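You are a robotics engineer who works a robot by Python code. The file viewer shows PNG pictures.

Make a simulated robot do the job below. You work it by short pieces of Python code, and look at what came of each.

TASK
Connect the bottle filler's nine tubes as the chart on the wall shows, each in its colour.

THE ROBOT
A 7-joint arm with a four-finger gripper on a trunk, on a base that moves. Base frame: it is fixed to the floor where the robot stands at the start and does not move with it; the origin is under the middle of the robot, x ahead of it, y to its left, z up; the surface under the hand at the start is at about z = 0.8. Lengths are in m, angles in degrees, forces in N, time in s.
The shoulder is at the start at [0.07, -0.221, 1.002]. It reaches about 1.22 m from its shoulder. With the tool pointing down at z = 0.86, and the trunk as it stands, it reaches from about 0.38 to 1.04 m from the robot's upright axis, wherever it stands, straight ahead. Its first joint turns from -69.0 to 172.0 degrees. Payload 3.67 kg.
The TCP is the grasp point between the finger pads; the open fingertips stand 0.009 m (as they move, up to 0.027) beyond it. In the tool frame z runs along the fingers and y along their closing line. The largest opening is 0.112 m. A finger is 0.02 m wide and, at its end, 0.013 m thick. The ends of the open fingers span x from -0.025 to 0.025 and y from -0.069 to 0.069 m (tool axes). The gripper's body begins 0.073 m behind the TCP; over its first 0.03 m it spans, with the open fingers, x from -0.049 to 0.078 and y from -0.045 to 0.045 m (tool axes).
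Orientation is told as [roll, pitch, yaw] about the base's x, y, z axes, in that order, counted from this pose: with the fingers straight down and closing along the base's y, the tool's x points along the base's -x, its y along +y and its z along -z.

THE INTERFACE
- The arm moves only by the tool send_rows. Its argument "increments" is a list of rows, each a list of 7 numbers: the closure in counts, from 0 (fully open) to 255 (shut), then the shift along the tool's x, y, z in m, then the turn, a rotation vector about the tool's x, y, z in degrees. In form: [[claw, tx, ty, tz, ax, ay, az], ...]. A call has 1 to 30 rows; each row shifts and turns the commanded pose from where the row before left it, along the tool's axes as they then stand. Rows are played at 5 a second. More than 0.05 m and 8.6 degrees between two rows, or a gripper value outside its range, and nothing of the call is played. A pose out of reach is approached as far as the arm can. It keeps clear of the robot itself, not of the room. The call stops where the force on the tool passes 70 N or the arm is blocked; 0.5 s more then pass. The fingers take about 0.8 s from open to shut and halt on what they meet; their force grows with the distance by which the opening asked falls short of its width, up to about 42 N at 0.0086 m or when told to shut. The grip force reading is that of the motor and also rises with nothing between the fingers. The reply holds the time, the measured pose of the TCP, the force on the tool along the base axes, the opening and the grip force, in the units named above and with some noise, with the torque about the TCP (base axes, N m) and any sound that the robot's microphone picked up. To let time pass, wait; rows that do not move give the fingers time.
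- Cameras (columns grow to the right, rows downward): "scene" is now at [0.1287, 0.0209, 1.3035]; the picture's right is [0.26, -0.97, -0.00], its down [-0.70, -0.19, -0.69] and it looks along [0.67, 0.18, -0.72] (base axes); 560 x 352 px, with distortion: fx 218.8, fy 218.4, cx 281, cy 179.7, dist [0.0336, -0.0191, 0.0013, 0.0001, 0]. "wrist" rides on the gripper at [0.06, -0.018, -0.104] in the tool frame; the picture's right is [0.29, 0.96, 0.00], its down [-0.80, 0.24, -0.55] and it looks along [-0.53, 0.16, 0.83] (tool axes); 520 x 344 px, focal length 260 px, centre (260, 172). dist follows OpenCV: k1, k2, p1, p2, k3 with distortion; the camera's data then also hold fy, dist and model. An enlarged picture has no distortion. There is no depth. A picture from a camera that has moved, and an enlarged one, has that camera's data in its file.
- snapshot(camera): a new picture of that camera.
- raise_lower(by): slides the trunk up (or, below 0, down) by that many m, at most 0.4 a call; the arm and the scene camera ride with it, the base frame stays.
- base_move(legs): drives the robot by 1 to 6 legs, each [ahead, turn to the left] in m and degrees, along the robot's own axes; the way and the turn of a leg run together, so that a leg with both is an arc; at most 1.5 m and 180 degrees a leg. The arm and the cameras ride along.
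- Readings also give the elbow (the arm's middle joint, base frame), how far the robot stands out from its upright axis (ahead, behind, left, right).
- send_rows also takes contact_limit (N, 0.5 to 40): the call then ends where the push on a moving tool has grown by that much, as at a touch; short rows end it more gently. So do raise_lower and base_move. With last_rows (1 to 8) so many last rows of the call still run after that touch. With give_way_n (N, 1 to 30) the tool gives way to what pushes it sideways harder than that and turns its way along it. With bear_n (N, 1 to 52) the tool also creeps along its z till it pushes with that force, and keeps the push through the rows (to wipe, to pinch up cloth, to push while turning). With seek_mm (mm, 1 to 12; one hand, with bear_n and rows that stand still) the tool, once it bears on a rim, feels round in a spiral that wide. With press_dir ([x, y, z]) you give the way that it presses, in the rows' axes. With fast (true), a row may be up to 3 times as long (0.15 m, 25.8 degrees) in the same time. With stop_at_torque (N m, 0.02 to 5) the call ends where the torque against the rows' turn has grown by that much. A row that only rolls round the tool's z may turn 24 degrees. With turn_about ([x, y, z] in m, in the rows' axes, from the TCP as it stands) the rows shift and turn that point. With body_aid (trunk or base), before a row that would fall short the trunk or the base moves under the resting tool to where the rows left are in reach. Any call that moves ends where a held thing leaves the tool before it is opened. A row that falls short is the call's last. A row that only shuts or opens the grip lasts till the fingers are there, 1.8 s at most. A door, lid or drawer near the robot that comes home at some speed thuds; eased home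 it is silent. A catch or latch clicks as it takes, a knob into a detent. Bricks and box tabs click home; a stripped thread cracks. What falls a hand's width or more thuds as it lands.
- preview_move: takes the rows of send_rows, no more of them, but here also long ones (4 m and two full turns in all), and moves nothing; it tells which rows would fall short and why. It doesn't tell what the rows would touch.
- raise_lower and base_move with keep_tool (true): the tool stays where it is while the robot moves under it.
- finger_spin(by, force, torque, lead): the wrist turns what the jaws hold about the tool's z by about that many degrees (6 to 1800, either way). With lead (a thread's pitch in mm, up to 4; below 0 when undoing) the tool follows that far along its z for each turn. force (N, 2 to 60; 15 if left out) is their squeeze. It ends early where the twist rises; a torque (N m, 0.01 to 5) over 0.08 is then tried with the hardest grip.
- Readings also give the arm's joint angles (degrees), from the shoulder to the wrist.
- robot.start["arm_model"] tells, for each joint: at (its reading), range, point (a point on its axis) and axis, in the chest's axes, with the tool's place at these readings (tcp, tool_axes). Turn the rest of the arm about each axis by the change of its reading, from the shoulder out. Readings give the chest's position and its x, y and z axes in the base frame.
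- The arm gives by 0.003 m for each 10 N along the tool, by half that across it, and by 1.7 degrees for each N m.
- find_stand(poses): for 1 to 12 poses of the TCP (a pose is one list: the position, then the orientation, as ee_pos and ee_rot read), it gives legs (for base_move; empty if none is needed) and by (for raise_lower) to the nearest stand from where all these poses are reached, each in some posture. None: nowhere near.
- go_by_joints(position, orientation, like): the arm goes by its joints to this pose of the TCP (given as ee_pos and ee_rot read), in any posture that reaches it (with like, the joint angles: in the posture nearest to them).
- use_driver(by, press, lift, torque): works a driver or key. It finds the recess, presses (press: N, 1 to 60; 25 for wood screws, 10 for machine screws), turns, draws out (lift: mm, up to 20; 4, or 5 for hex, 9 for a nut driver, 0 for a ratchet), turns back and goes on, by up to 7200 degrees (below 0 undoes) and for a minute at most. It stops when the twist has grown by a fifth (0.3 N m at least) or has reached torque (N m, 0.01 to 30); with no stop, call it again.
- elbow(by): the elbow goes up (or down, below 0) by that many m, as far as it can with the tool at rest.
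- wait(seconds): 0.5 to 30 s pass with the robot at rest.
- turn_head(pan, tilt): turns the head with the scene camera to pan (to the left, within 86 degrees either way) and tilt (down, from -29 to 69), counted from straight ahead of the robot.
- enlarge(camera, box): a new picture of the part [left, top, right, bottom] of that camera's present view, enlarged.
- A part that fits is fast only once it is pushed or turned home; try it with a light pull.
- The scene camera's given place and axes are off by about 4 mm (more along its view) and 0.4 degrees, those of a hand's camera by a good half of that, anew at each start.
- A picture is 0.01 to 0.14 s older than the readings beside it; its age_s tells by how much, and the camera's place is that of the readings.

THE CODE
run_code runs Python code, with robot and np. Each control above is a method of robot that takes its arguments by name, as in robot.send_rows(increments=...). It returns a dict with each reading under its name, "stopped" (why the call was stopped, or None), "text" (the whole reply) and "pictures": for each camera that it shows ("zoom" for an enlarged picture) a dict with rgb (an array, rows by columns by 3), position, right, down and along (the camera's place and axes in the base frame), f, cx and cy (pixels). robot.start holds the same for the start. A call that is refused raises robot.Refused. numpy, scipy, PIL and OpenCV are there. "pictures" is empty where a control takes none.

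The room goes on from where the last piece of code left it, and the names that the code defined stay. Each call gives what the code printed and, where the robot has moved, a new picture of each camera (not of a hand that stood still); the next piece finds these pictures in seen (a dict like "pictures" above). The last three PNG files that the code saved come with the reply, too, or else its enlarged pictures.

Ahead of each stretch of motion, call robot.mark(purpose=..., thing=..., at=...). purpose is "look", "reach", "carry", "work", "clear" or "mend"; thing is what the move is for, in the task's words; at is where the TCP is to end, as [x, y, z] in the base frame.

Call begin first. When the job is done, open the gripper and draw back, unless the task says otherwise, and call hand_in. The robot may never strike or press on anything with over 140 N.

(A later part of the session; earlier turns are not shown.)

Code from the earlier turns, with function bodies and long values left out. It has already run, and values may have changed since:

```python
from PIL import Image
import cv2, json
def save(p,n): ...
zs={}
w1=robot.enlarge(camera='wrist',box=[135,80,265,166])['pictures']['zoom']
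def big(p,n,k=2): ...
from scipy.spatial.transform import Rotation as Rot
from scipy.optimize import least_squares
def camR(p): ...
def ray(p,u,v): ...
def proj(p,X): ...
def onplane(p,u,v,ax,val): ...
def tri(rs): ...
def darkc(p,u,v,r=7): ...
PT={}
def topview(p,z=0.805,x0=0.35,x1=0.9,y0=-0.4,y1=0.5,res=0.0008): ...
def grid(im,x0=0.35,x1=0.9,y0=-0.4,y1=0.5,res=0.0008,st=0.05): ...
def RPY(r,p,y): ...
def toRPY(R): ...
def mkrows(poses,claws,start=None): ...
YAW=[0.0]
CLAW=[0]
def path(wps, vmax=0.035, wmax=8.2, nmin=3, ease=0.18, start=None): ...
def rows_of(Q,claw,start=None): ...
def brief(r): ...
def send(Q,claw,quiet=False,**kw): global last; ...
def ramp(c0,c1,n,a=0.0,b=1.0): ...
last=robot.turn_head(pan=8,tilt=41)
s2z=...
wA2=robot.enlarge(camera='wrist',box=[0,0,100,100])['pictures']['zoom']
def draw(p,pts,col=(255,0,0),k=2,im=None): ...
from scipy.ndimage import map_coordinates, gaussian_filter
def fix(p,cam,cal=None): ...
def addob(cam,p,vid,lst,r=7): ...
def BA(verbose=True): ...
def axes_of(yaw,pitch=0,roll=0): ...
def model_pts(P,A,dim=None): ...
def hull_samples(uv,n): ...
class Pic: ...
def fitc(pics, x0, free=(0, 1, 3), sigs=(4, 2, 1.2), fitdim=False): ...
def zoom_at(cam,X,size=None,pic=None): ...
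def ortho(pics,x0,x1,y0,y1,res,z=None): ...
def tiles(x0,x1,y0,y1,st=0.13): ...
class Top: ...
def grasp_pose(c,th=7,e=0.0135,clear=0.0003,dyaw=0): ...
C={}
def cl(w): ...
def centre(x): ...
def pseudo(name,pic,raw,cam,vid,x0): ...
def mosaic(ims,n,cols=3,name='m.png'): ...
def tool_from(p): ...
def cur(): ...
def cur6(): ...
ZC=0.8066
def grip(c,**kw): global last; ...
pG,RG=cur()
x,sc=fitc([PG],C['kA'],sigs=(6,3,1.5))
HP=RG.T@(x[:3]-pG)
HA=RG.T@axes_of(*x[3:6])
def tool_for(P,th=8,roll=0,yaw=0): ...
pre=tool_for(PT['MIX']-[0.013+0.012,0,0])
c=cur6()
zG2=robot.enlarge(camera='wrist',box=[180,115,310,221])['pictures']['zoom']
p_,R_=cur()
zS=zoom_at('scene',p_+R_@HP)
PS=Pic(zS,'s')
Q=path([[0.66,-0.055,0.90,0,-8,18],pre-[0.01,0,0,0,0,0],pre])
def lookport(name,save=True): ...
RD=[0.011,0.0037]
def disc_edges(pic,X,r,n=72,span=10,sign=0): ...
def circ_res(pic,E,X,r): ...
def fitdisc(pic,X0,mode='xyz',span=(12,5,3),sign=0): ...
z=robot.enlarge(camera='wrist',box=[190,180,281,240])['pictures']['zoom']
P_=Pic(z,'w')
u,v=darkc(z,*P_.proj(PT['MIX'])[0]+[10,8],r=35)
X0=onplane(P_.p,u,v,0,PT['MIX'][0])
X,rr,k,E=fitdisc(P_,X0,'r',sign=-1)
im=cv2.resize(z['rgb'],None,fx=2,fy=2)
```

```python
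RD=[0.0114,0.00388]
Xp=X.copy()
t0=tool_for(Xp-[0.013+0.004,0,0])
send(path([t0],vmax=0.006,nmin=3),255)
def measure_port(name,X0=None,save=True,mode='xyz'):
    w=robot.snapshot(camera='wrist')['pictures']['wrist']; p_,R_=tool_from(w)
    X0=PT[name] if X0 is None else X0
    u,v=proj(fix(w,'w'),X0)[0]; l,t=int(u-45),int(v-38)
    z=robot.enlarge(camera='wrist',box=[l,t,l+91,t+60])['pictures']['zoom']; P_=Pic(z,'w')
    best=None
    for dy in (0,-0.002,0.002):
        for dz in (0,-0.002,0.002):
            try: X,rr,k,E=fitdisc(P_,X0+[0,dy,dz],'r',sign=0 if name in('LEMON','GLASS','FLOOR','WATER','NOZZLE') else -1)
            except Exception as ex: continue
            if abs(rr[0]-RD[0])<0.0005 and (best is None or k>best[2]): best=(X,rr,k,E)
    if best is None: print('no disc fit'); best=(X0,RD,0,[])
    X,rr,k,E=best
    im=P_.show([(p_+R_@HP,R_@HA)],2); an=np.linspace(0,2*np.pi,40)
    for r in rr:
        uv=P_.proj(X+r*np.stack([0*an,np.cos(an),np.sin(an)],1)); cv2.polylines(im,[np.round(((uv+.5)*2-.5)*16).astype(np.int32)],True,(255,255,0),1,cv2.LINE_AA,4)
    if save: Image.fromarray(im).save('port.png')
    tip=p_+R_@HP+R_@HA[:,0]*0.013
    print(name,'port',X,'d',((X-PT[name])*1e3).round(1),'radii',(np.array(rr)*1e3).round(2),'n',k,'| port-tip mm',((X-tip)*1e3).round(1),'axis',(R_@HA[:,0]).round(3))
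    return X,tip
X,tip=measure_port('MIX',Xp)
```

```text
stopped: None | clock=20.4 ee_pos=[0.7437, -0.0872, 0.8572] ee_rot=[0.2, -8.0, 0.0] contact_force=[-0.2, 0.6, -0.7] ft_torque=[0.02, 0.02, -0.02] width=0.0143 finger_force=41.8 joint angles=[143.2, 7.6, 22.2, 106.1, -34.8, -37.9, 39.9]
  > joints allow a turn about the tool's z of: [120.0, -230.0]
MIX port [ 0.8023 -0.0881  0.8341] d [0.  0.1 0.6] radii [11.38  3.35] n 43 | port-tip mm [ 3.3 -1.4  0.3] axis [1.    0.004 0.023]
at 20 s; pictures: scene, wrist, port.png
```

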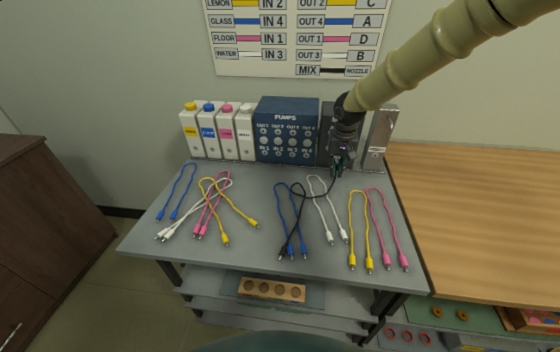

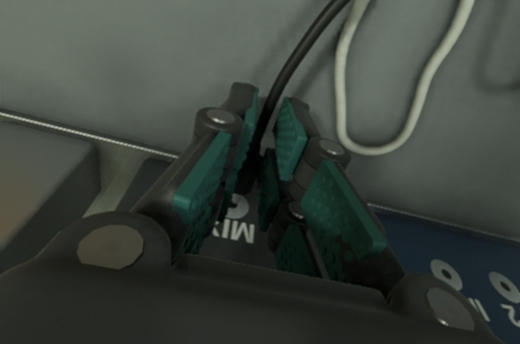

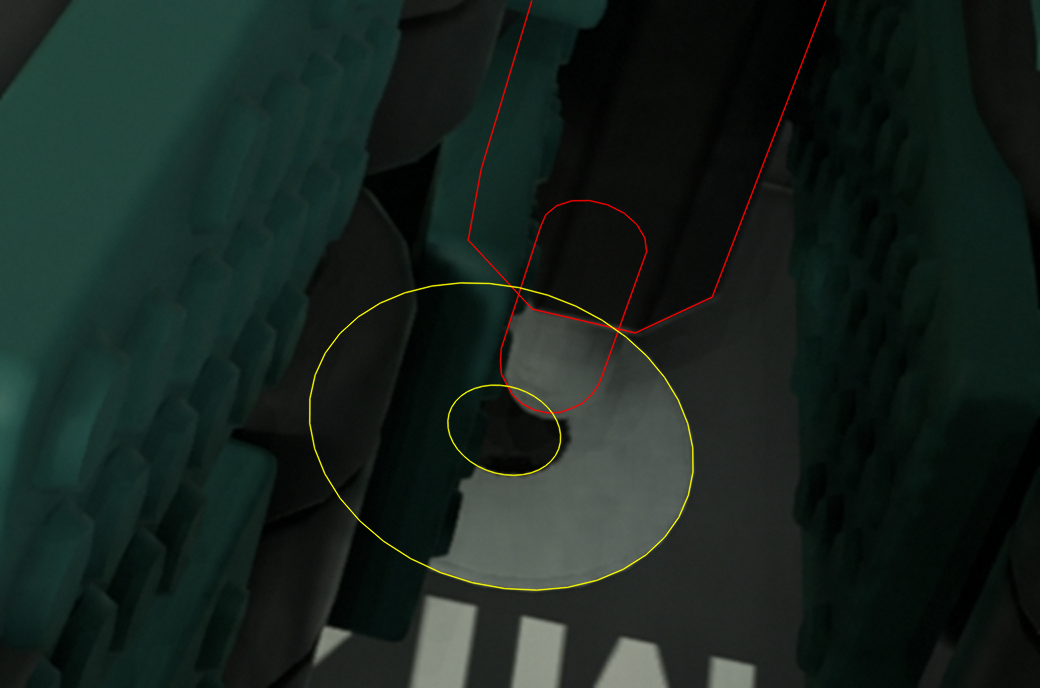

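```python
def rel(steps,claw,quiet=False,**kw):
    # world-frame translation steps, orientation kept
    global last
    R=cur()[1]
    if np.isscalar(claw): claw=[claw]*len(steps)
    rows=[[float(c),*map(float,R.T@np.array(s,float)),0,0,0] for s,c in zip(steps,claw)]
    last=robot.send_rows(increments=rows,**kw); CLAW[0]=claw[-1]
    if not quiet: brief(last)
    return last
robot.mark(purpose='work',thing='black tube into MIX',at=list(map(float,tool_for(X)[:3])))
c0=cur6()
rel([[0.001,-0.0012,0.0003]]+[[0.0015,0,0]]*10,255,contact_limit=10)
print((cur6()-c0)[:3]*1e3)
X2,tip=measure_port('MIX',X)
```

```text
stopped: None | clock=22.9 ee_pos=[0.7552, -0.0886, 0.8574] ee_rot=[0.1, -7.6, 0.0] contact_force=[-8.9, -1.8, 0.7] ft_torque=[0.0, 0.16, -0.08] width=0.0143 finger_force=41.7 joint angles=[142.1, 7.8, 22.3, 103.9, -34.3, -39.3, 38.8]
  > joints allow a turn about the tool's z of: [120.0, -230.0]
[11.8997 -1.6744  2.1726]
MIX port [ 0.8023 -0.0885  0.8354] d [ 0.  -0.3  1.9] radii [11.42  3.34] n 43 | port-tip mm [-8.5 -0.  -0.2] axis [1.    0.003 0.017]
at 23 s; pictures: scene, wrist, port.png
```

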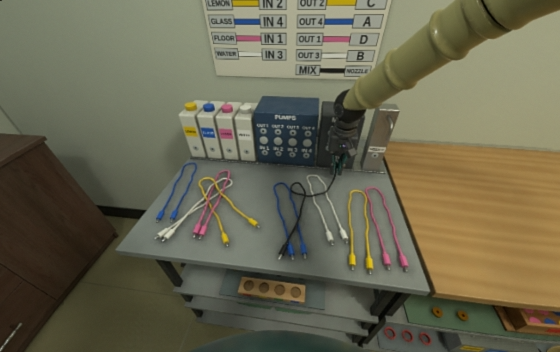

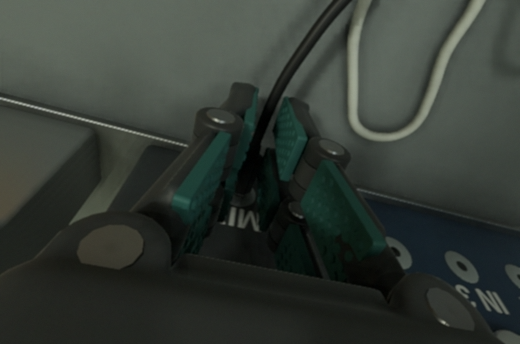

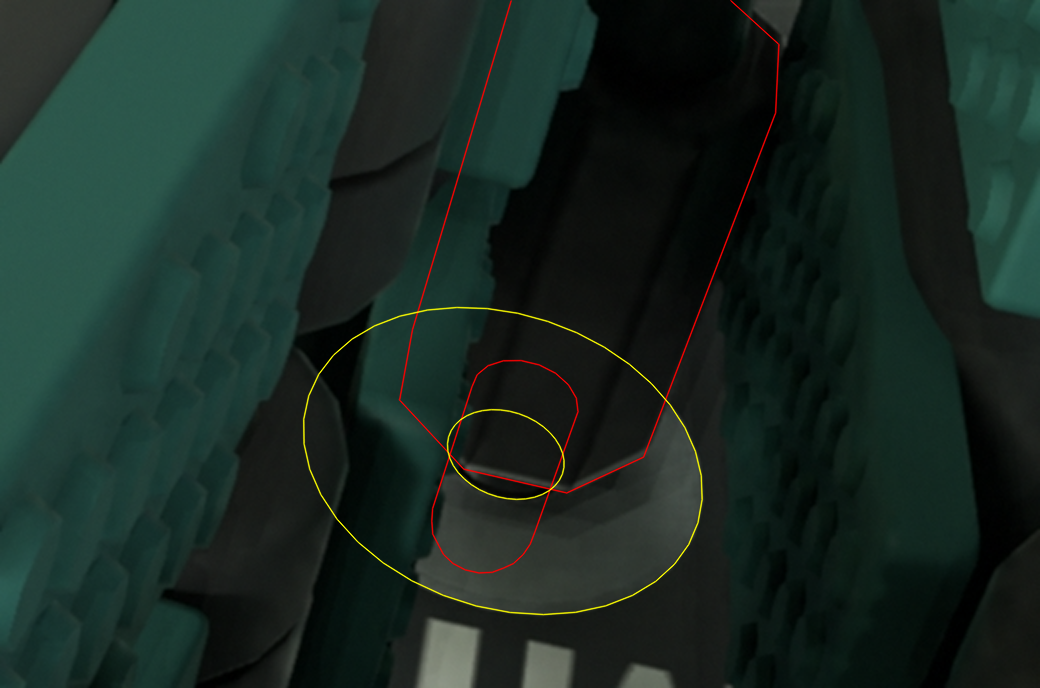

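```python
c0=cur6()
rel([[0.0012,0,0]]*6,255,contact_limit=20)
print((cur6()-c0)[:3]*1e3)
X2,tip=measure_port('MIX',X)
```

```text
stopped: None | clock=24.3 ee_pos=[0.7618, -0.0878, 0.8581] ee_rot=[0.1, -7.5, -0.1] contact_force=[-16.8, -3.4, 1.7] ft_torque=[-0.05, 0.29, -0.06] width=0.0143 finger_force=41.7 joint angles=[141.6, 7.7, 22.5, 102.9, -34.1, -40.0, 38.4]
  > joints allow a turn about the tool's z of: [120.0, -230.0]
  > heard: snap
[ 6.4084  0.9367 -0.2169]
MIX port [ 0.8023 -0.0878  0.8359] d [0.  0.4 2.4] radii [11.36  3.76] n 37 | port-tip mm [-14.8  -0.2   0.7] axis [1.    0.003 0.013]
at 24 s; pictures: scene, wrist, port.png
```

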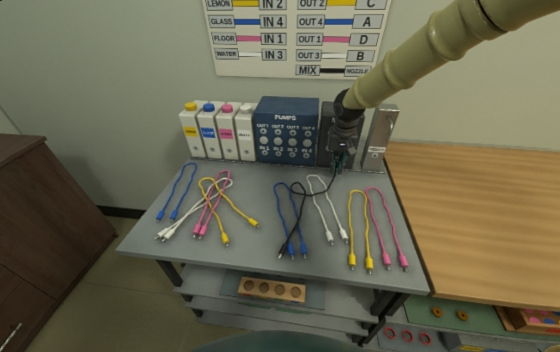

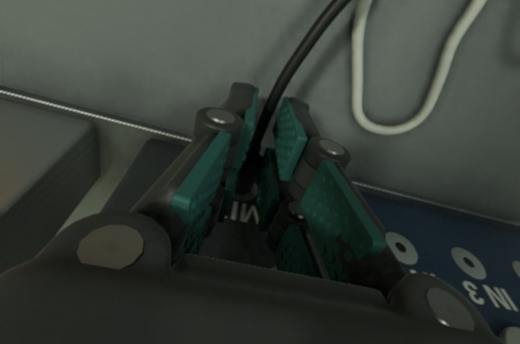

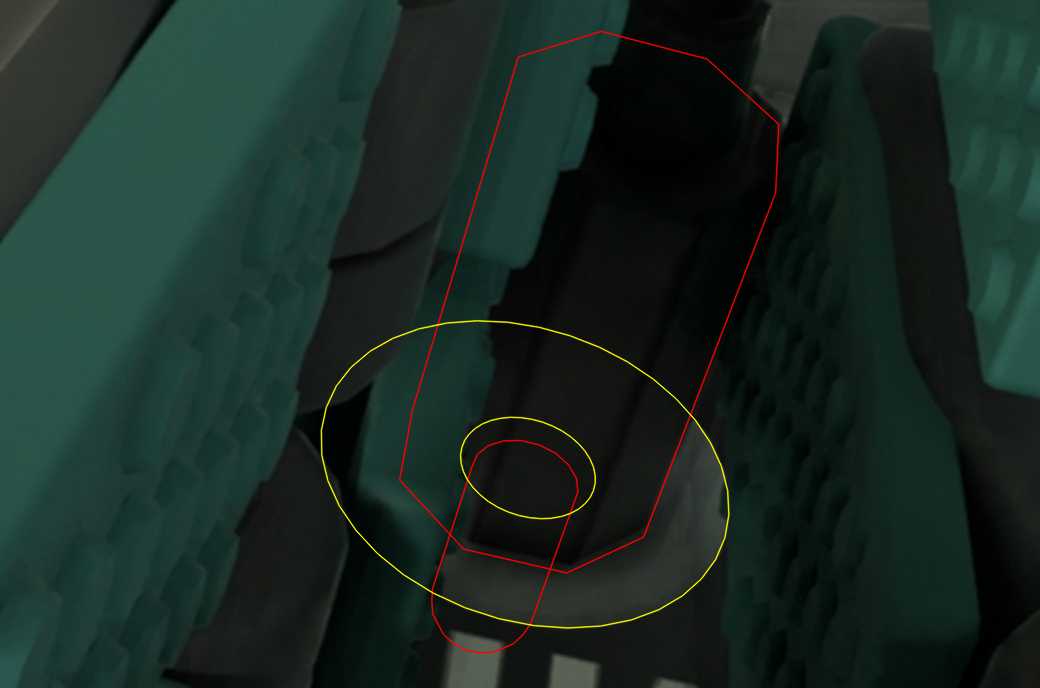

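```python
c0=cur6()
rel([[-0.0015,0,0]]*4+[[0,0,0]]*2,255)
print((cur6()-c0)[:3]*1e3)
X2,tip=measure_port('MIX',X)
```

```text
stopped: None | clock=25.6 ee_pos=[0.7611, -0.0886, 0.8578] ee_rot=[0.2, -8.1, -0.1] contact_force=[2.2, -1.6, -0.3] ft_torque=[-0.01, 0.02, -0.09] width=0.0143 finger_force=42.0 joint angles=[142.0, 7.6, 22.2, 103.5, -34.3, -38.9, 38.7]
  > mean force: [2.2, -1.47, 0.33]
  > joints allow a turn about the tool's z of: [120.0, -230.0]
[-1.5323  0.2846 -0.5074]
MIX port [ 0.8023 -0.0874  0.8347] d [0.  0.8 1.2] radii [11.53  3.83] n 33 | port-tip mm [-13.5  -0.1  -0.7] axis [1.    0.002 0.026]
at 26 s; pictures: scene, wrist, port.png
```

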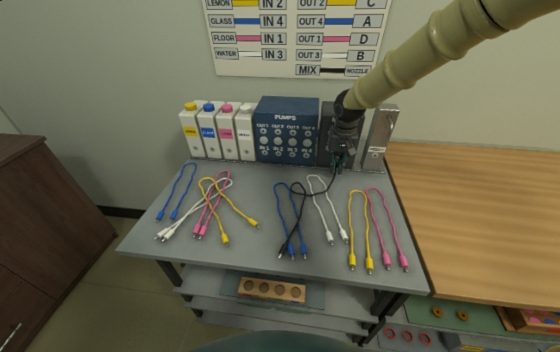

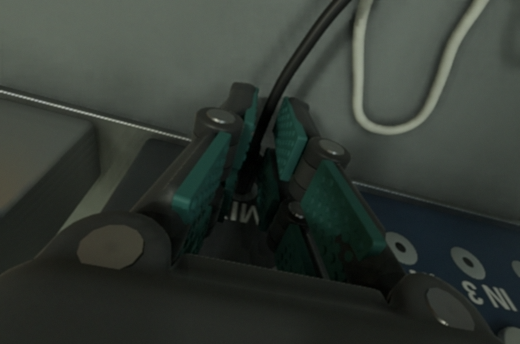

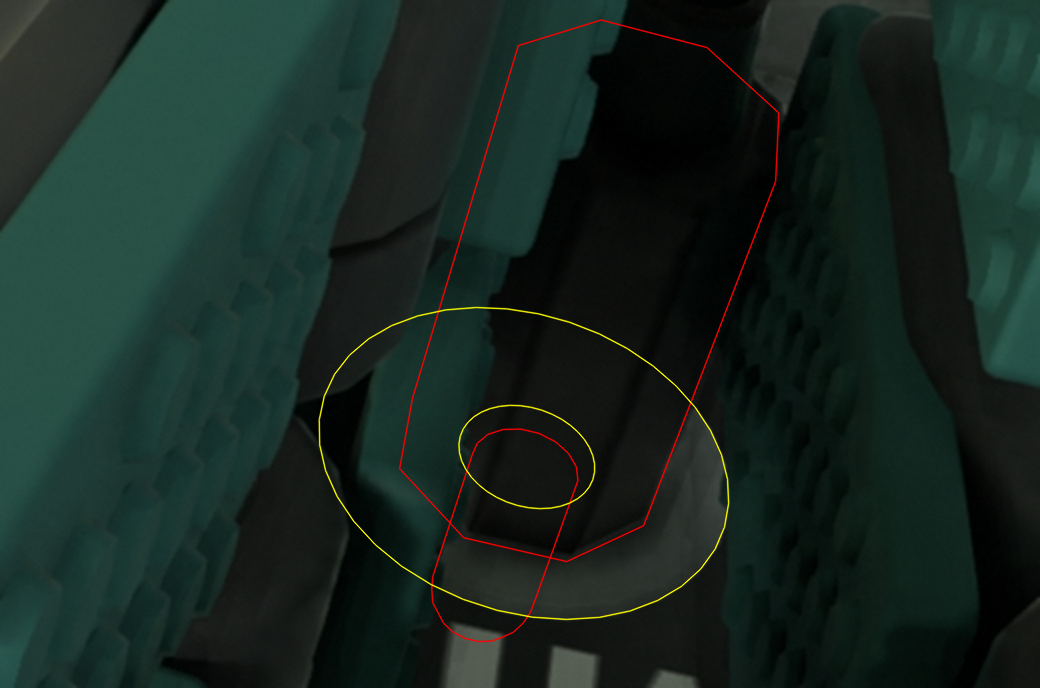

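```python
T=Top(0.37,0.70,-0.20,0.25); T.save()
```

```text
at 26 s; pictures: top.png
```

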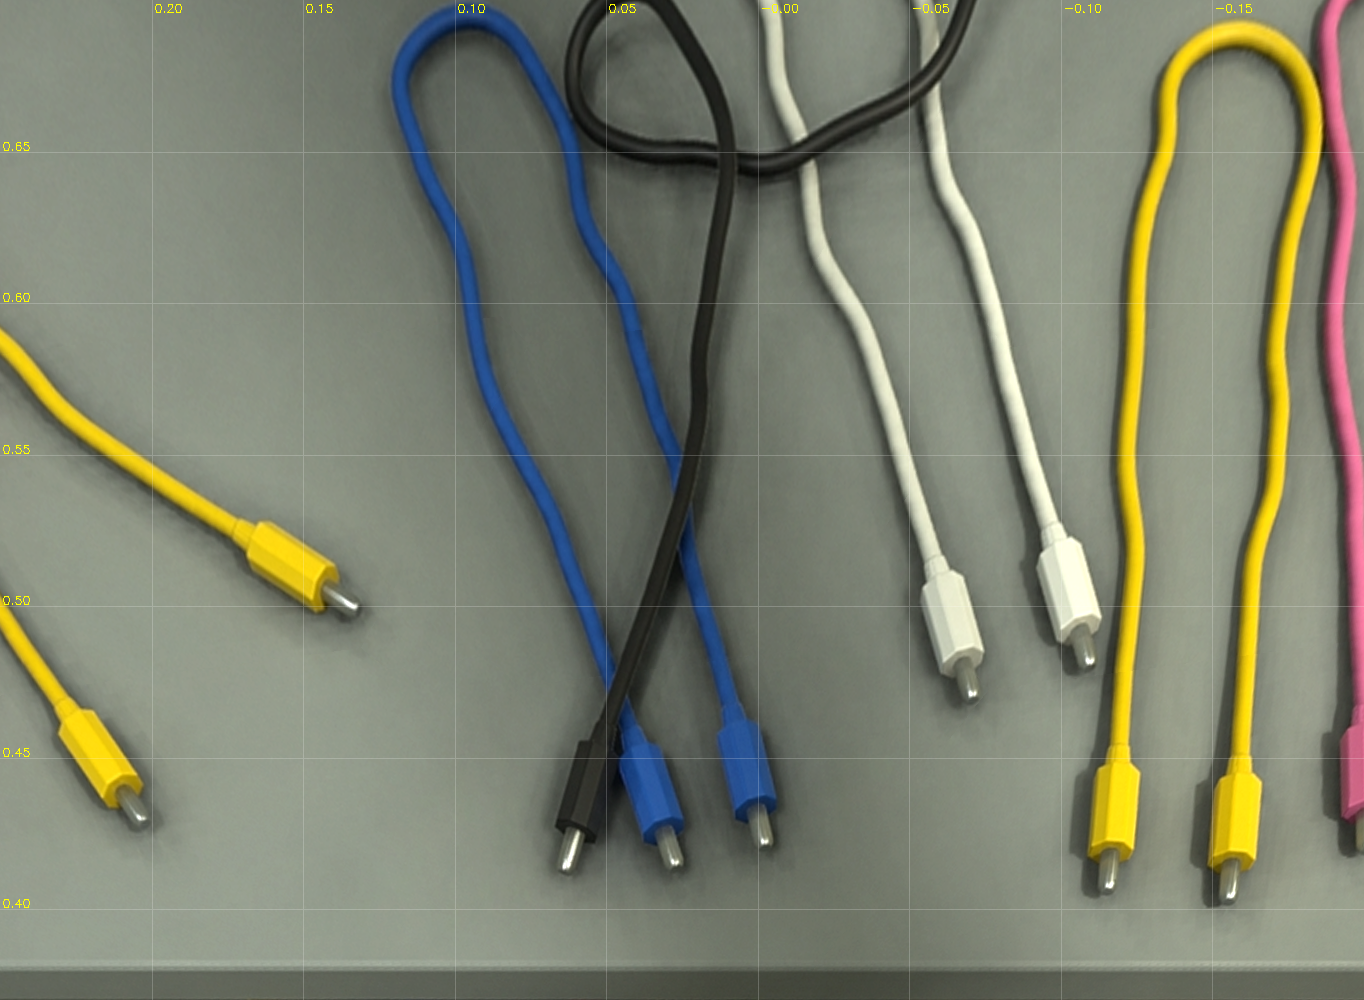

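```python
def find(x0,free=(0,1,3),cam='scene',size=None,k=3,name=None):
    x0=np.array(list(x0)+[0]*(6-len(x0)),float)
    z=zoom_at(cam,centre(x0),size=size); P_=Pic(z,cam[0]); best=None
    for dx,dy in [(0,0),(0.003,0),(-0.003,0),(0,0.003),(0,-0.003)]:
        x,sc=fitc([P_],x0+[dx,dy,0,0,0,0],free=free,sigs=(3,1.5) if cam=='scene' else (6,3,1.5))
        if best is None or sc>best[1]: best=(x,sc)
    x,sc=best; u,v=P_.proj(centre(x))[0]
    im=P_.show([(x[:3],axes_of(*x[3:6]))],k); u,v=int(u*k),int(v*k)
    if cam=='scene': im=np.pad(im,((300,300),(300,300),(0,0)))[v+300-240:v+300+240,u+300-260:u+300+260]
    print(name or '',x,round(sc,2))
    return x,im
x,im=find([0.427,0.060,ZC,165],free=(0,1,3,4,5)); C['kB']=x
x2,im2=find([0.425,0.031,ZC,198]); C['bM1']=x2
mosaic([im,im2],0,2)
a=axes_of(x[3])[:,0]
gp=grasp_pose(x,e=-0.0505,clear=0.0008); print(gp)
T=Top(0.36,0.60,-0.05,0.25,pics=T.pics); T.foot(gp,0.013)
tgt=np.array([0.437,0.118,ZC,153,0,0]); T.foot(grasp_pose(tgt),0.024,(0,255,255)); T.save()
print('spout end',onplane(fix(zs['c'],'s'),384,205,1,-0.218),'bend',onplane(fix(zs['c'],'s'),420,125,1,-0.218))
```

```text
[  0.424    0.0598   0.8066 162.5255  -3.5946  35.1163] 0.55
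 [  0.4244   0.0309   0.8066 198.7966   0.       0.    ] 0.72
[  0.4027   0.0666   0.8304   0.      -7.     162.5255]
spout end [ 0.7404 -0.218   0.9591] bend [ 0.7485 -0.218   1.017 ]
at 26 s; pictures: m.png, top.png
```

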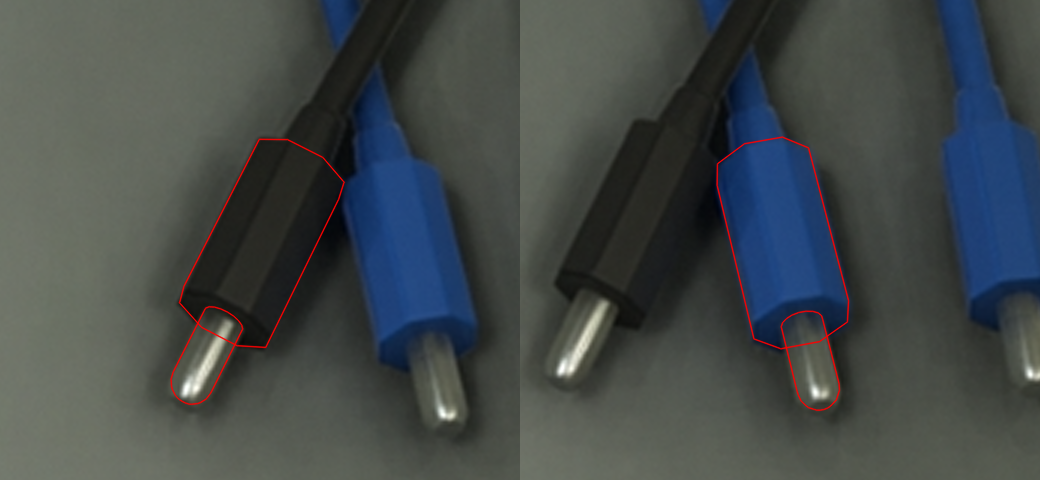

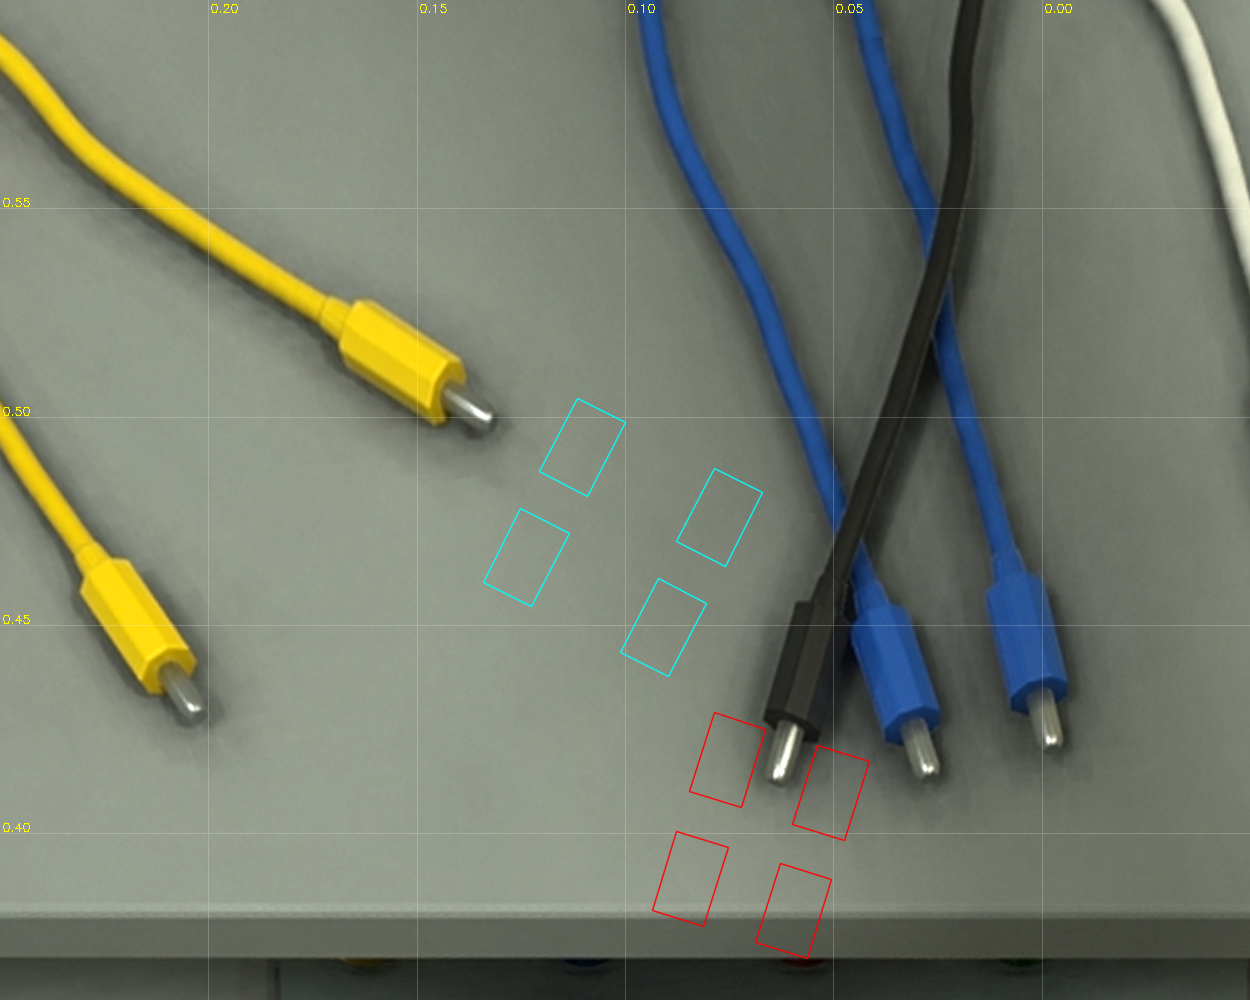

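```python
def meas():
    p1,R1=tool_from(robot.snapshot(camera='wrist')['pictures']['wrist']); p2,R2=np.array(last['ee_pos']),RPY(*last['ee_rot'])
    return (p1+p2)/2, Rot.from_matrix([R1,R2]).mean().as_matrix()
p_,R_=meas()
EST=[p_+[-0.0007,0,0],RPY(0.17,-8.02,-0.05)]
def cur(): return EST[0].copy(),EST[1].copy()
def cur6():
    p,R=cur(); r,pi,y=toRPY(R); y=y+360*np.round((YAW[0]-y)/360); return np.array([*p,r,pi,y])
LOG=[]
def play(rows,quiet=False,**kw):
    global last
    for i in range(0,len(rows),30):
        ch=rows[i:i+30]; last=robot.send_rows(increments=ch,**kw); LOG.append((ch,kw,last['text']))
        p,R=EST; n=len(ch)
        for r_ in ch:
            p=p+R@np.array(r_[1:4]); R=R@Rot.from_rotvec(r_[4:],degrees=True).as_matrix()
        pm,Rm=meas(); F=np.linalg.norm(last['contact_force'])
        dR=Rot.from_matrix(Rm@R.T).as_rotvec(degrees=True); dp=pm-p
        if last['stopped']:
            p=pm
            if np.linalg.norm(dR)>1.2: R=Rm
        elif F<3:
            p=p+dp*(0.6 if np.linalg.norm(dp)<0.003 else 1); R=Rot.from_rotvec(dR*(0.25 if np.linalg.norm(dR)<1.2 else 1),degrees=True).as_matrix()@R
        EST[0],EST[1]=p,R; CLAW[0]=ch[-1][0]
        if last['stopped']: break
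    if not quiet: brief(last); print('  dp',(dp*1e3).round(1),'dR',dR.round(2))
    return last
def send(Q,claw,quiet=False,**kw):
    rows=rows_of(Q,claw); YAW[0]=Q[-1][5]; return play(rows,quiet,**kw)
def rel(steps,claw,quiet=False,**kw):
    R=EST[1]
    if np.isscalar(claw): claw=[claw]*len(steps)
    return play([[float(c),*map(float,R.T@np.array(s,float)),0,0,0] for s,c in zip(steps,claw)],quiet,**kw)
def grip(c,**kw): return play([[float(c),0,0,0,0,0,0]],**kw)
def brief(r):
    keys=['clock','ee_pos','ee_rot','contact_force','ft_torque','width','finger_force','joint angles']
    print('stopped:',r['stopped'],'|',' '.join(f"{k}={r[k]}" for k in keys if k in r))
    for l in r['text'].split('\n'):
        if not any(l.startswith(k) for k in keys+['elbow','trunk','robot x','stands','chest','head pan','at ','joints allow','stopped']): print('  >',l)
c=cur6(); print(c)
h=gp.copy(); h[2]+=0.028
up=c+[-0.008,0,0.035,0,0,0]
Q=path([up,[0.66,-0.05,0.95,0,-7.5,25],[0.45,0.055,0.90,0,-7,145],h])
print(len(Q),robot.preview_move(increments=rows_of(Q,200)[:30])['text'])
robot.mark(purpose='clear',thing='black tube at MIX',at=list(map(float,up[:3])))
grip(cl(0.024),quiet=True)
robot.mark(purpose='reach',thing='black tube, second coupler',at=list(map(float,gp[:3])))
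send(Q,ramp(cl(0.024),cl(0.014),len(Q),0.3,0.6))
x,im=find(C['kB'],cam='wrist',size=120,k=2); Image.fromarray(im).save('f1.png')
```

```text
[ 0.7601 -0.0878  0.8577  0.17   -8.02   -0.05  ]
23 every row is in reach
stopped: None | clock=31.5 ee_pos=[0.4043, 0.0655, 0.8584] ee_rot=[0.0, -7.3, 162.6] contact_force=[0.5, -0.5, 0.3] ft_torque=[0.0, 0.06, 0.01] width=0.0142 finger_force=0.1 joint angles=[130.0, 19.0, 64.9, 133.5, -58.2, -55.8, -67.7]
  dp [2.  0.  0.5] dR [0.08 0.24 0.04]
 [  0.4215   0.0626   0.8066 161.9841  -3.5946  35.1163] 0.4
at 31 s; pictures: scene, wrist, f1.png
```

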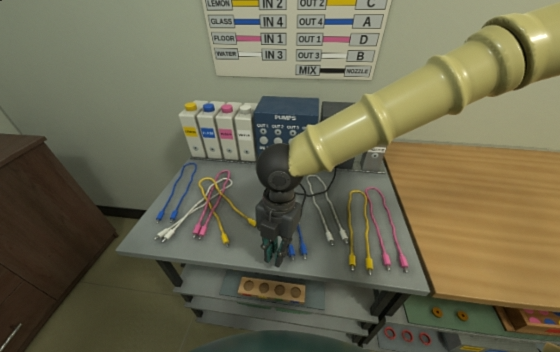

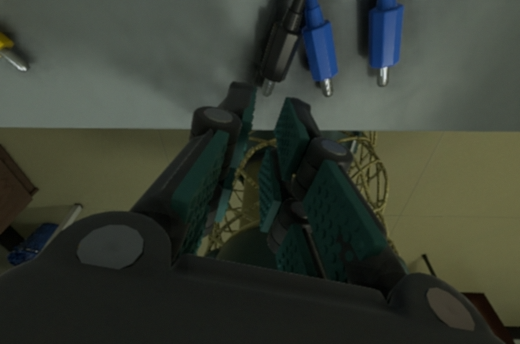

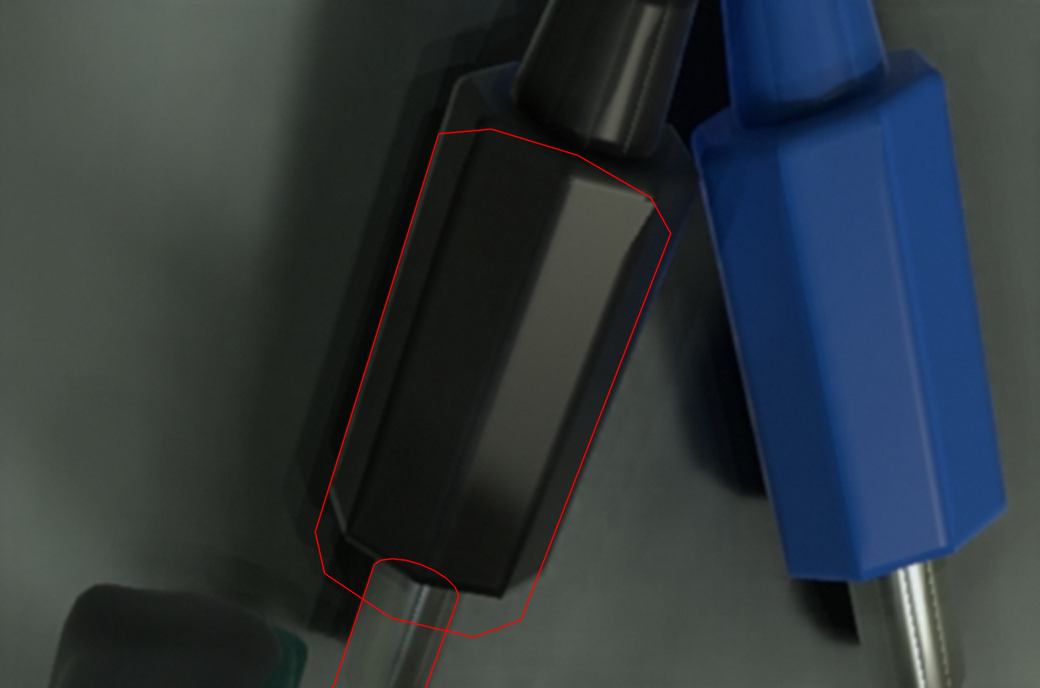

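```python
zK=robot.enlarge(camera='wrist',box=[235,0,405,112])['pictures']['zoom']; PK=Pic(zK,'w')
xb,sc=fitc([PK],C['bM1'],sigs=(6,3,1.5)); print(xb,sc)
xk,sc=fitc([PK],[0.4245,0.0605,ZC+0.0005,162.5,-3,25],free=(0,1,2,3,4,5),sigs=(2,1.5)); print(xk,sc)
Image.fromarray(PK.show([(x[:3],axes_of(*x[3:6])) for x in (xb,xk)],3)).save('f1.png')
big(np.clip(zK['rgb']*1.8,0,255),'f2.png',3)
```

```text
[  0.4245   0.0319   0.8066 197.9913   0.       0.    ] 0.6329611539776178
[  0.4258   0.0615   0.8102 162.0692  -7.5985  28.8507] 0.5409900151382276
at 31 s; pictures: f1.png, f2.png
```

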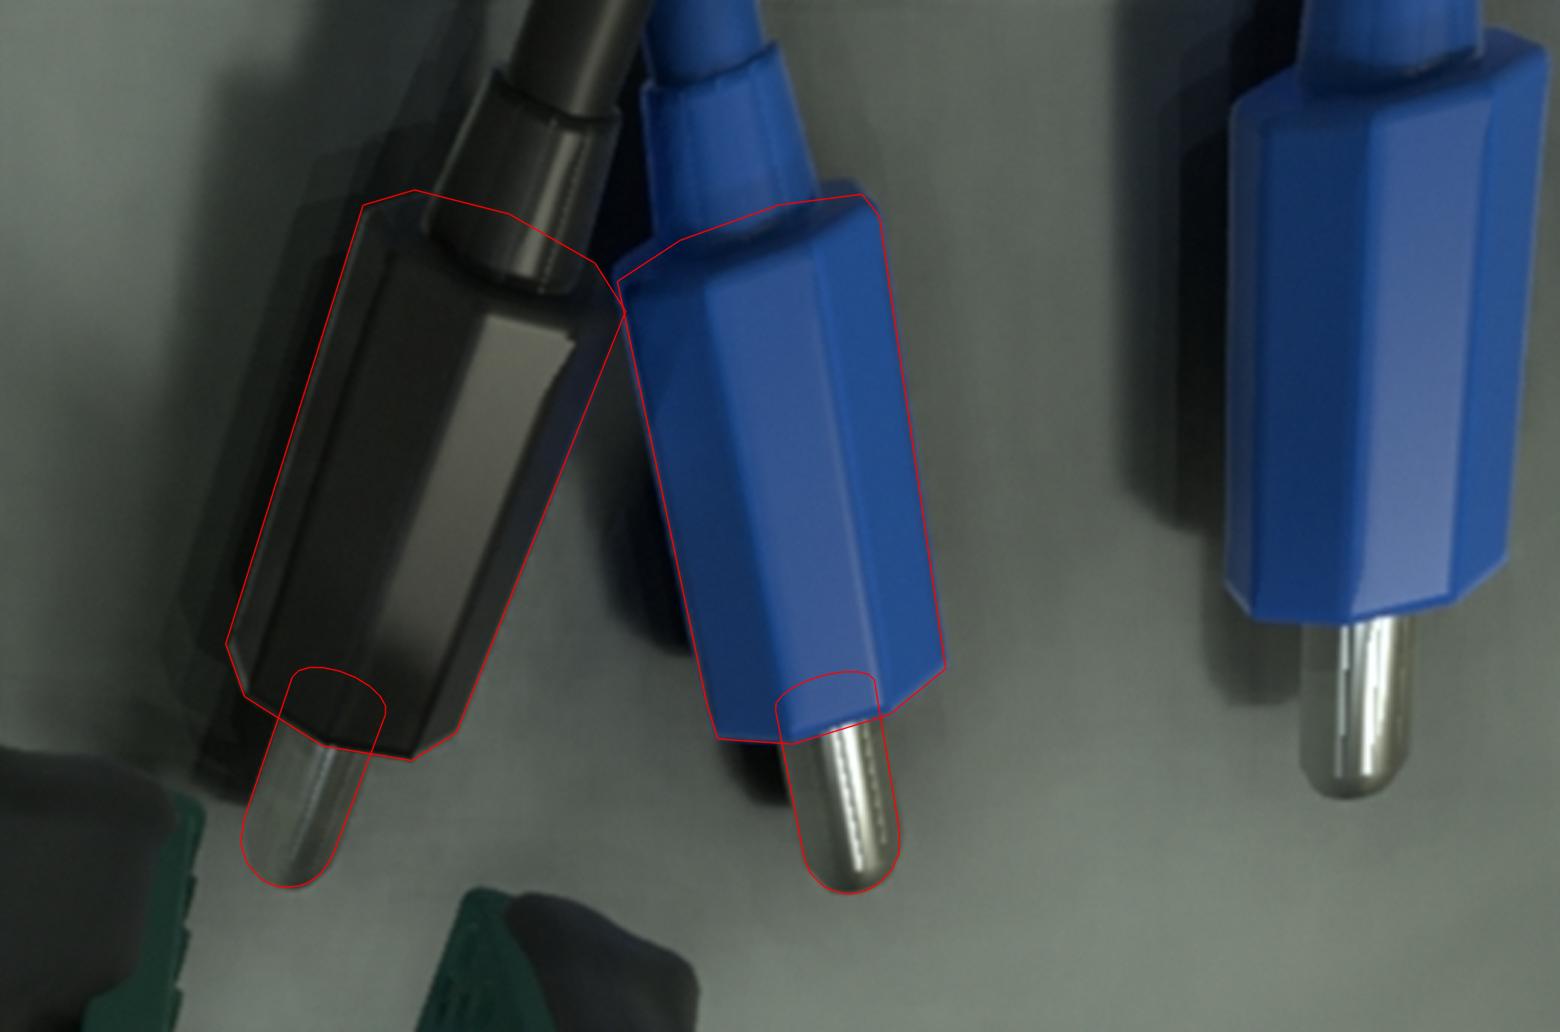

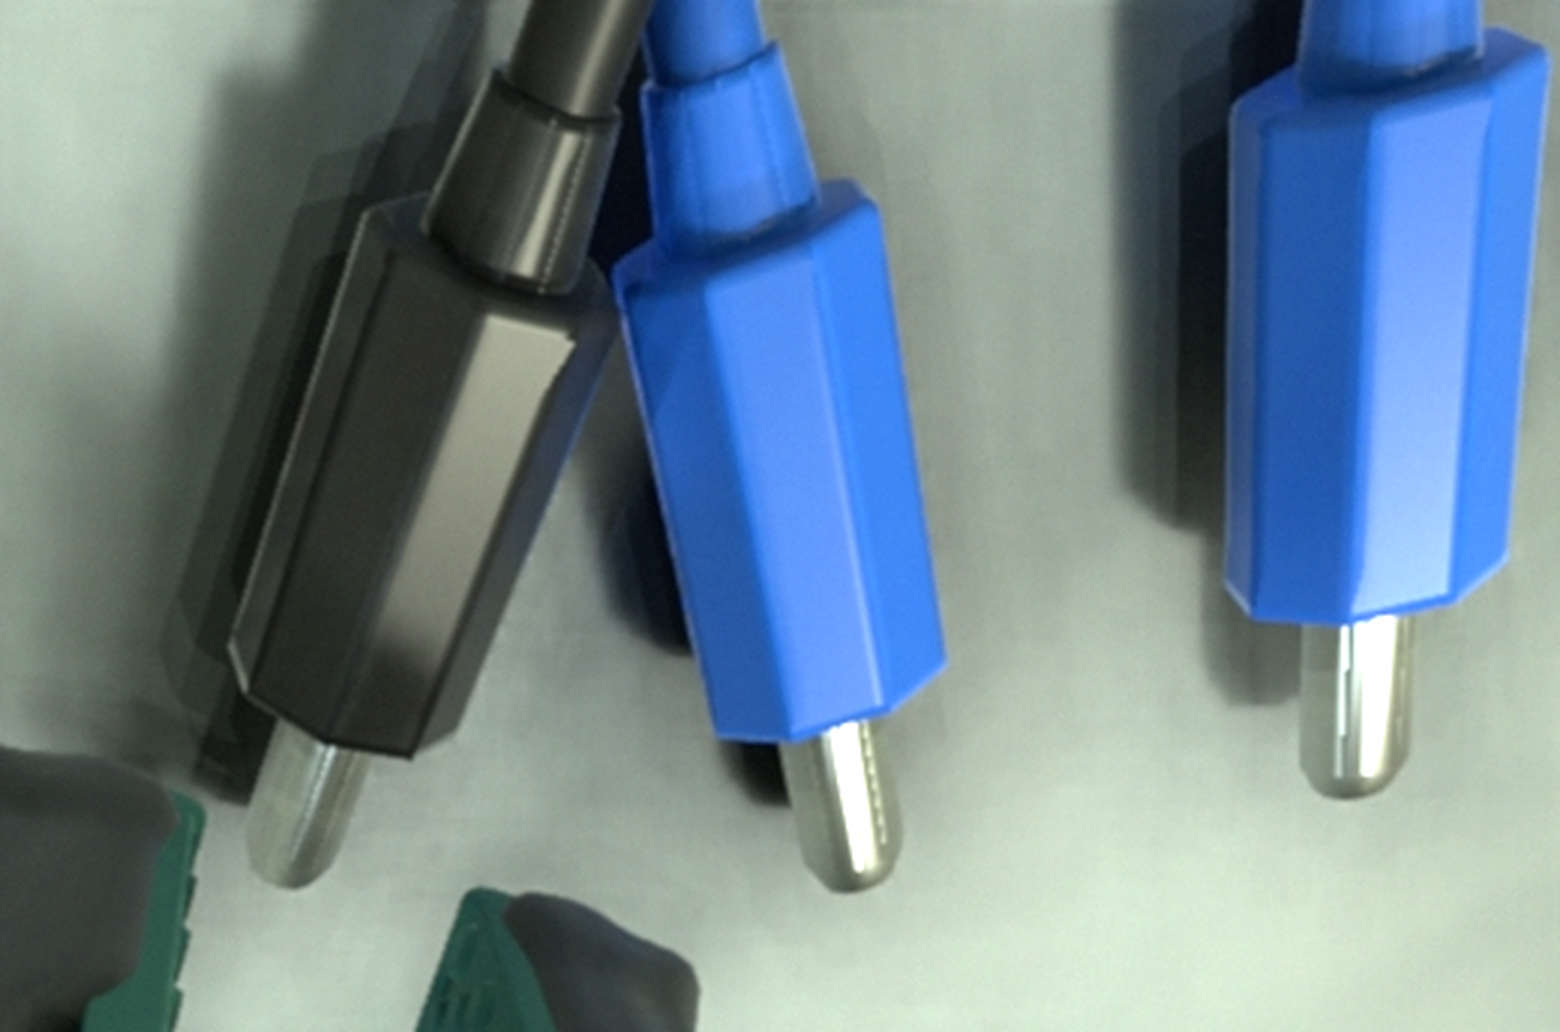

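```python
def toest(x,pic):
    # a point measured in a wrist picture, expressed in the tracked frame
    p,R=tool_from(pic); x=np.array(x,float).copy(); x[:3]=EST[0]+EST[1]@(R.T@(x[:3]-p)); return x
xk2=toest(xk,zK); xk2[:2]-=axes_of(162)[:2,0]*0.0; print(xk2)
xk2[4:]=0
gp=grasp_pose(xk2,e=-0.0520,clear=0.0012); print(gp,cur6())
send(path([gp],vmax=0.012),cl(0.014))
grip(255)
```

```text
[  0.4248   0.0604   0.8095 162.0692  -7.5985  28.8507]
[  0.402    0.0677   0.8308   0.      -7.     162.0692] [  0.4039   0.0666   0.8588  -0.0005  -7.0627 162.5364]
stopped: None | clock=32.7 ee_pos=[0.4018, 0.0674, 0.8306] ee_rot=[0.0, -7.3, 162.1] contact_force=[-0.6, 0.9, -0.7] ft_torque=[-0.01, -0.01, 0.03] width=0.0142 finger_force=0.0 joint angles=[128.8, 17.4, 62.7, 134.3, -61.5, -53.1, -65.2]
  dp [-0.5  0.2 -0.3] dR [0.11 0.28 0.05]
stopped: None | clock=33.3 ee_pos=[0.4019, 0.0673, 0.8306] ee_rot=[0.0, -7.3, 162.1] contact_force=[-0.6, -0.4, -0.2] ft_torque=[0.04, 0.03, -0.02] width=0.0067 finger_force=40.9 joint angles=[128.8, 17.4, 62.7, 134.3, -61.5, -53.0, -65.2]
  > mean force: [0.43, 0.28, 0.12]
  dp [-0.1 -0.1 -0.2] dR [0.09 0.21 0.04]
at 33 s; pictures: scene, wrist
```

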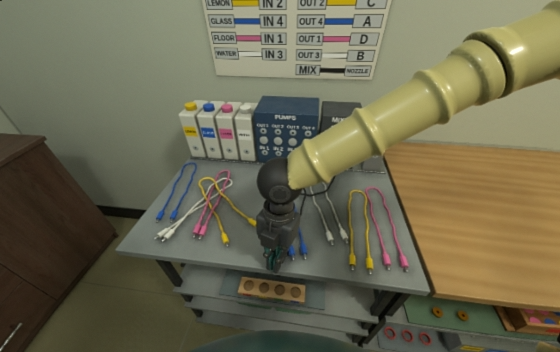

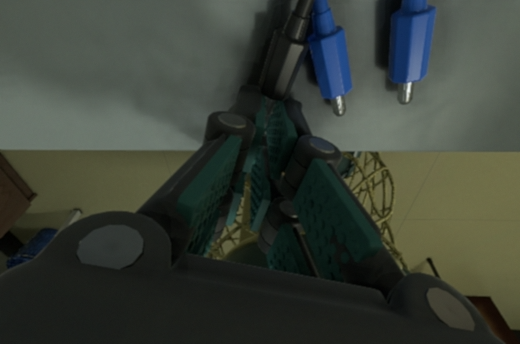

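```python
tgt=np.array([0.436,0.120,ZC,151,0,0])
gt=grasp_pose(tgt,e=-0.0520,clear=0.0010)
robot.mark(purpose='carry',thing='black coupler, clear of the blue one',at=list(map(float,gt[:3])))
c=cur6(); mid=(c+gt)/2; mid[2]+=0.010
send(path([mid,gt],vmax=0.02),255)
grip(cl(0.022),quiet=True)
g=grasp_pose(tgt); h=g.copy(); h[2]+=0.024
robot.mark(purpose='reach',thing='black tube, second coupler',at=list(map(float,g[:3])))
c=cur6()
send(path([c+[0.002,-0.001,0.020,0,0,0],h],vmax=0.025),cl(0.024))
zK=robot.enlarge(camera='wrist',box=[185,90,335,189])['pictures']['zoom']; PK=Pic(zK,'w')
Image.fromarray(PK.show([(tgt[:3],axes_of(*tgt[3:6]))],2)).save('f1.png')
zS=zoom_at('scene',centre(tgt)); PS=Pic(zS,'s')
Image.fromarray(PS.show([(tgt[:3],axes_of(*tgt[3:6]))],2)).save('f2.png')
```

```text
stopped: None | clock=34.7 ee_pos=[0.415, 0.131, 0.8322] ee_rot=[-0.1, -7.3, 151.2] contact_force=[-0.1, 0.4, -0.5] ft_torque=[0.03, -0.01, 0.0] width=0.0067 finger_force=40.6 joint angles=[128.7, 10.5, 63.8, 128.2, -58.9, -50.7, -54.4]
  dp [ 0.4 -0.4  1.6] dR [0.22 0.23 0.12]
stopped: None | clock=36.9 ee_pos=[0.4727, 0.0983, 0.8538] ee_rot=[0.2, -7.0, 151.1] contact_force=[0.1, 0.0, -0.1] ft_torque=[-0.01, 0.05, 0.01] width=0.0239 finger_force=0.0 joint angles=[128.2, 16.2, 62.6, 124.7, -57.2, -56.1, -62.7]
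  dp [ 0.3 -0.9 -0.7] dR [-0.2   0.12  0.11]
at 37 s; pictures: scene, wrist, f1.png, f2.png
```

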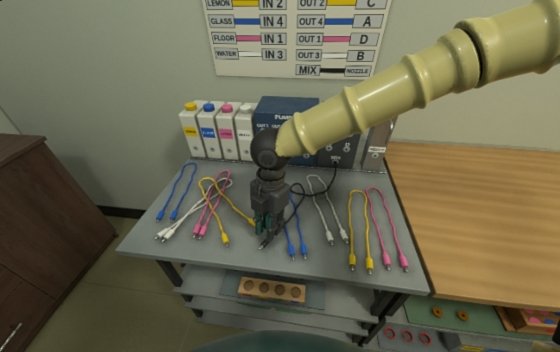

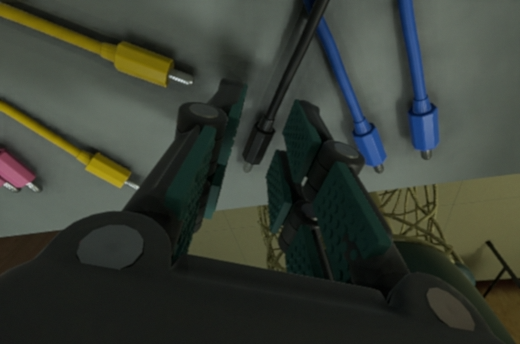

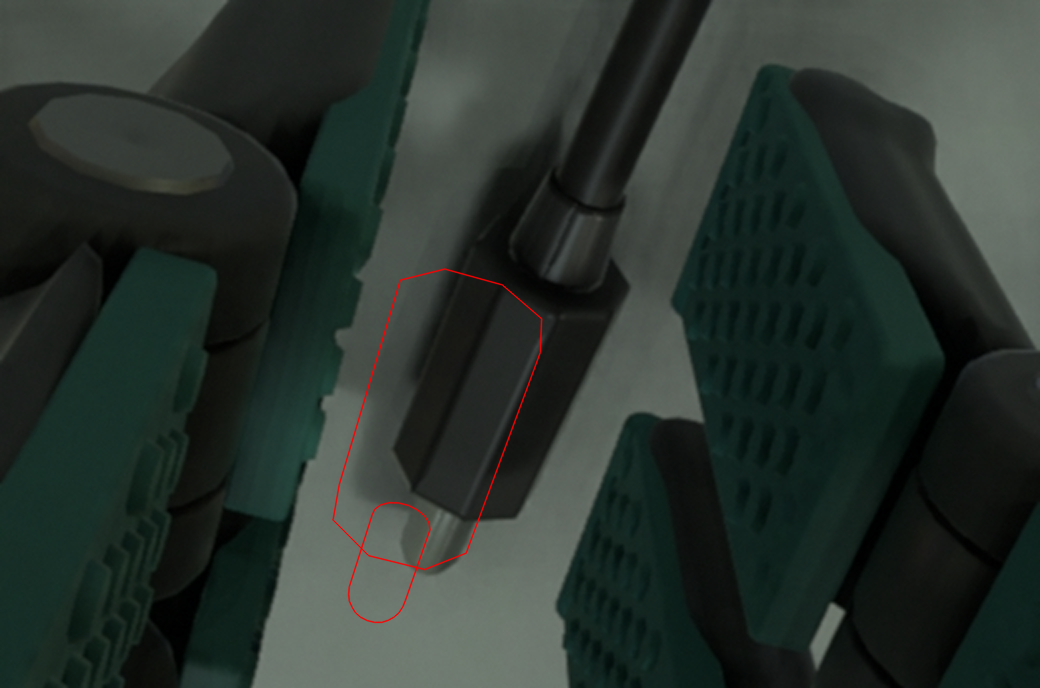

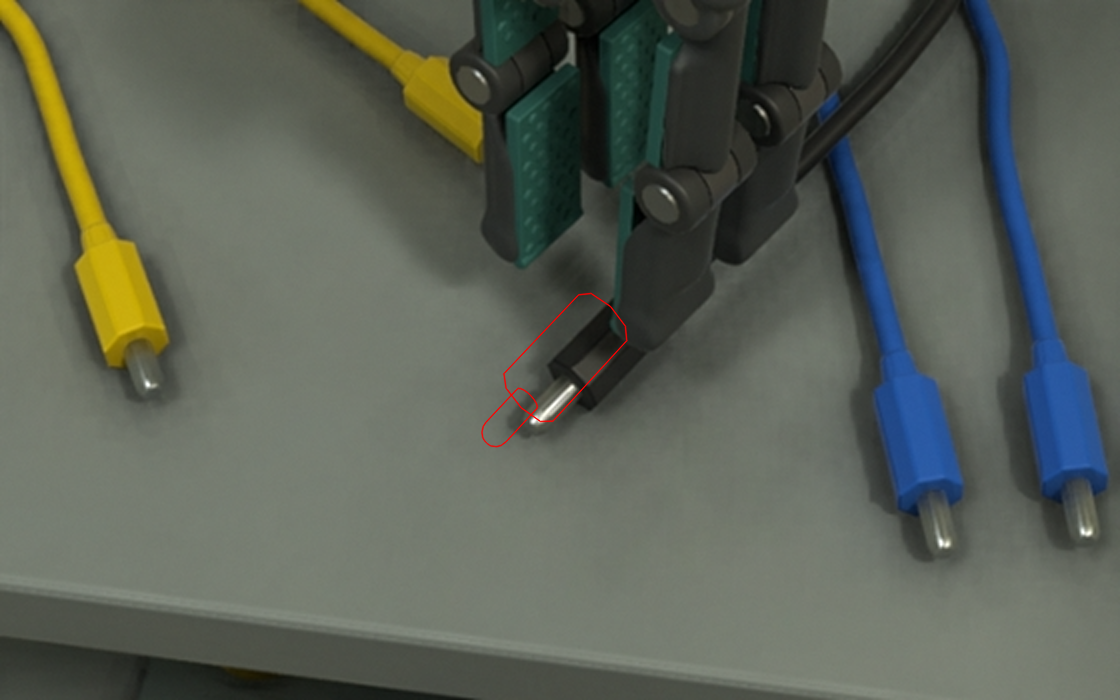

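```python
def fit2(pics,x0,rolls=(0,15,30),free=(0,1,2,3,4,5),sigs=(4,2,1.3)):
    best=None
    for r in rolls:
        y=np.array(x0,float); y[5]=r
        x,sc=fitc(pics,y,free=free,sigs=sigs)
        if best is None or sc>best[1]: best=(x,sc)
    return best
P0=onplane(PK.p,449/2,500/2,2,ZC+0.0005)
x,sc=fit2([PK],[*P0,146,-2,0],free=(0,1,3,4,5)); print(x,sc)
xs,sc=fit2([PK,PS],x); print(xs,sc)
Image.fromarray(PK.show([(xs[:3],axes_of(*xs[3:6]))],2)).save('f1.png')
Image.fromarray(PS.show([(xs[:3],axes_of(*xs[3:6]))],3)[300:800,600:1200]).save('f2.png')
print(toest(x,zK))
```

```text
[  0.4413   0.1125   0.8071 148.9083  -1.3058  22.6207] 0.4803270062020001
[  0.4395   0.113    0.8049 147.1984  -0.542   14.9504] 0.9429771500904481
[  0.4413   0.1125   0.8079 148.9083  -1.3058  22.6207]
at 37 s; pictures: f1.png, f2.png
```

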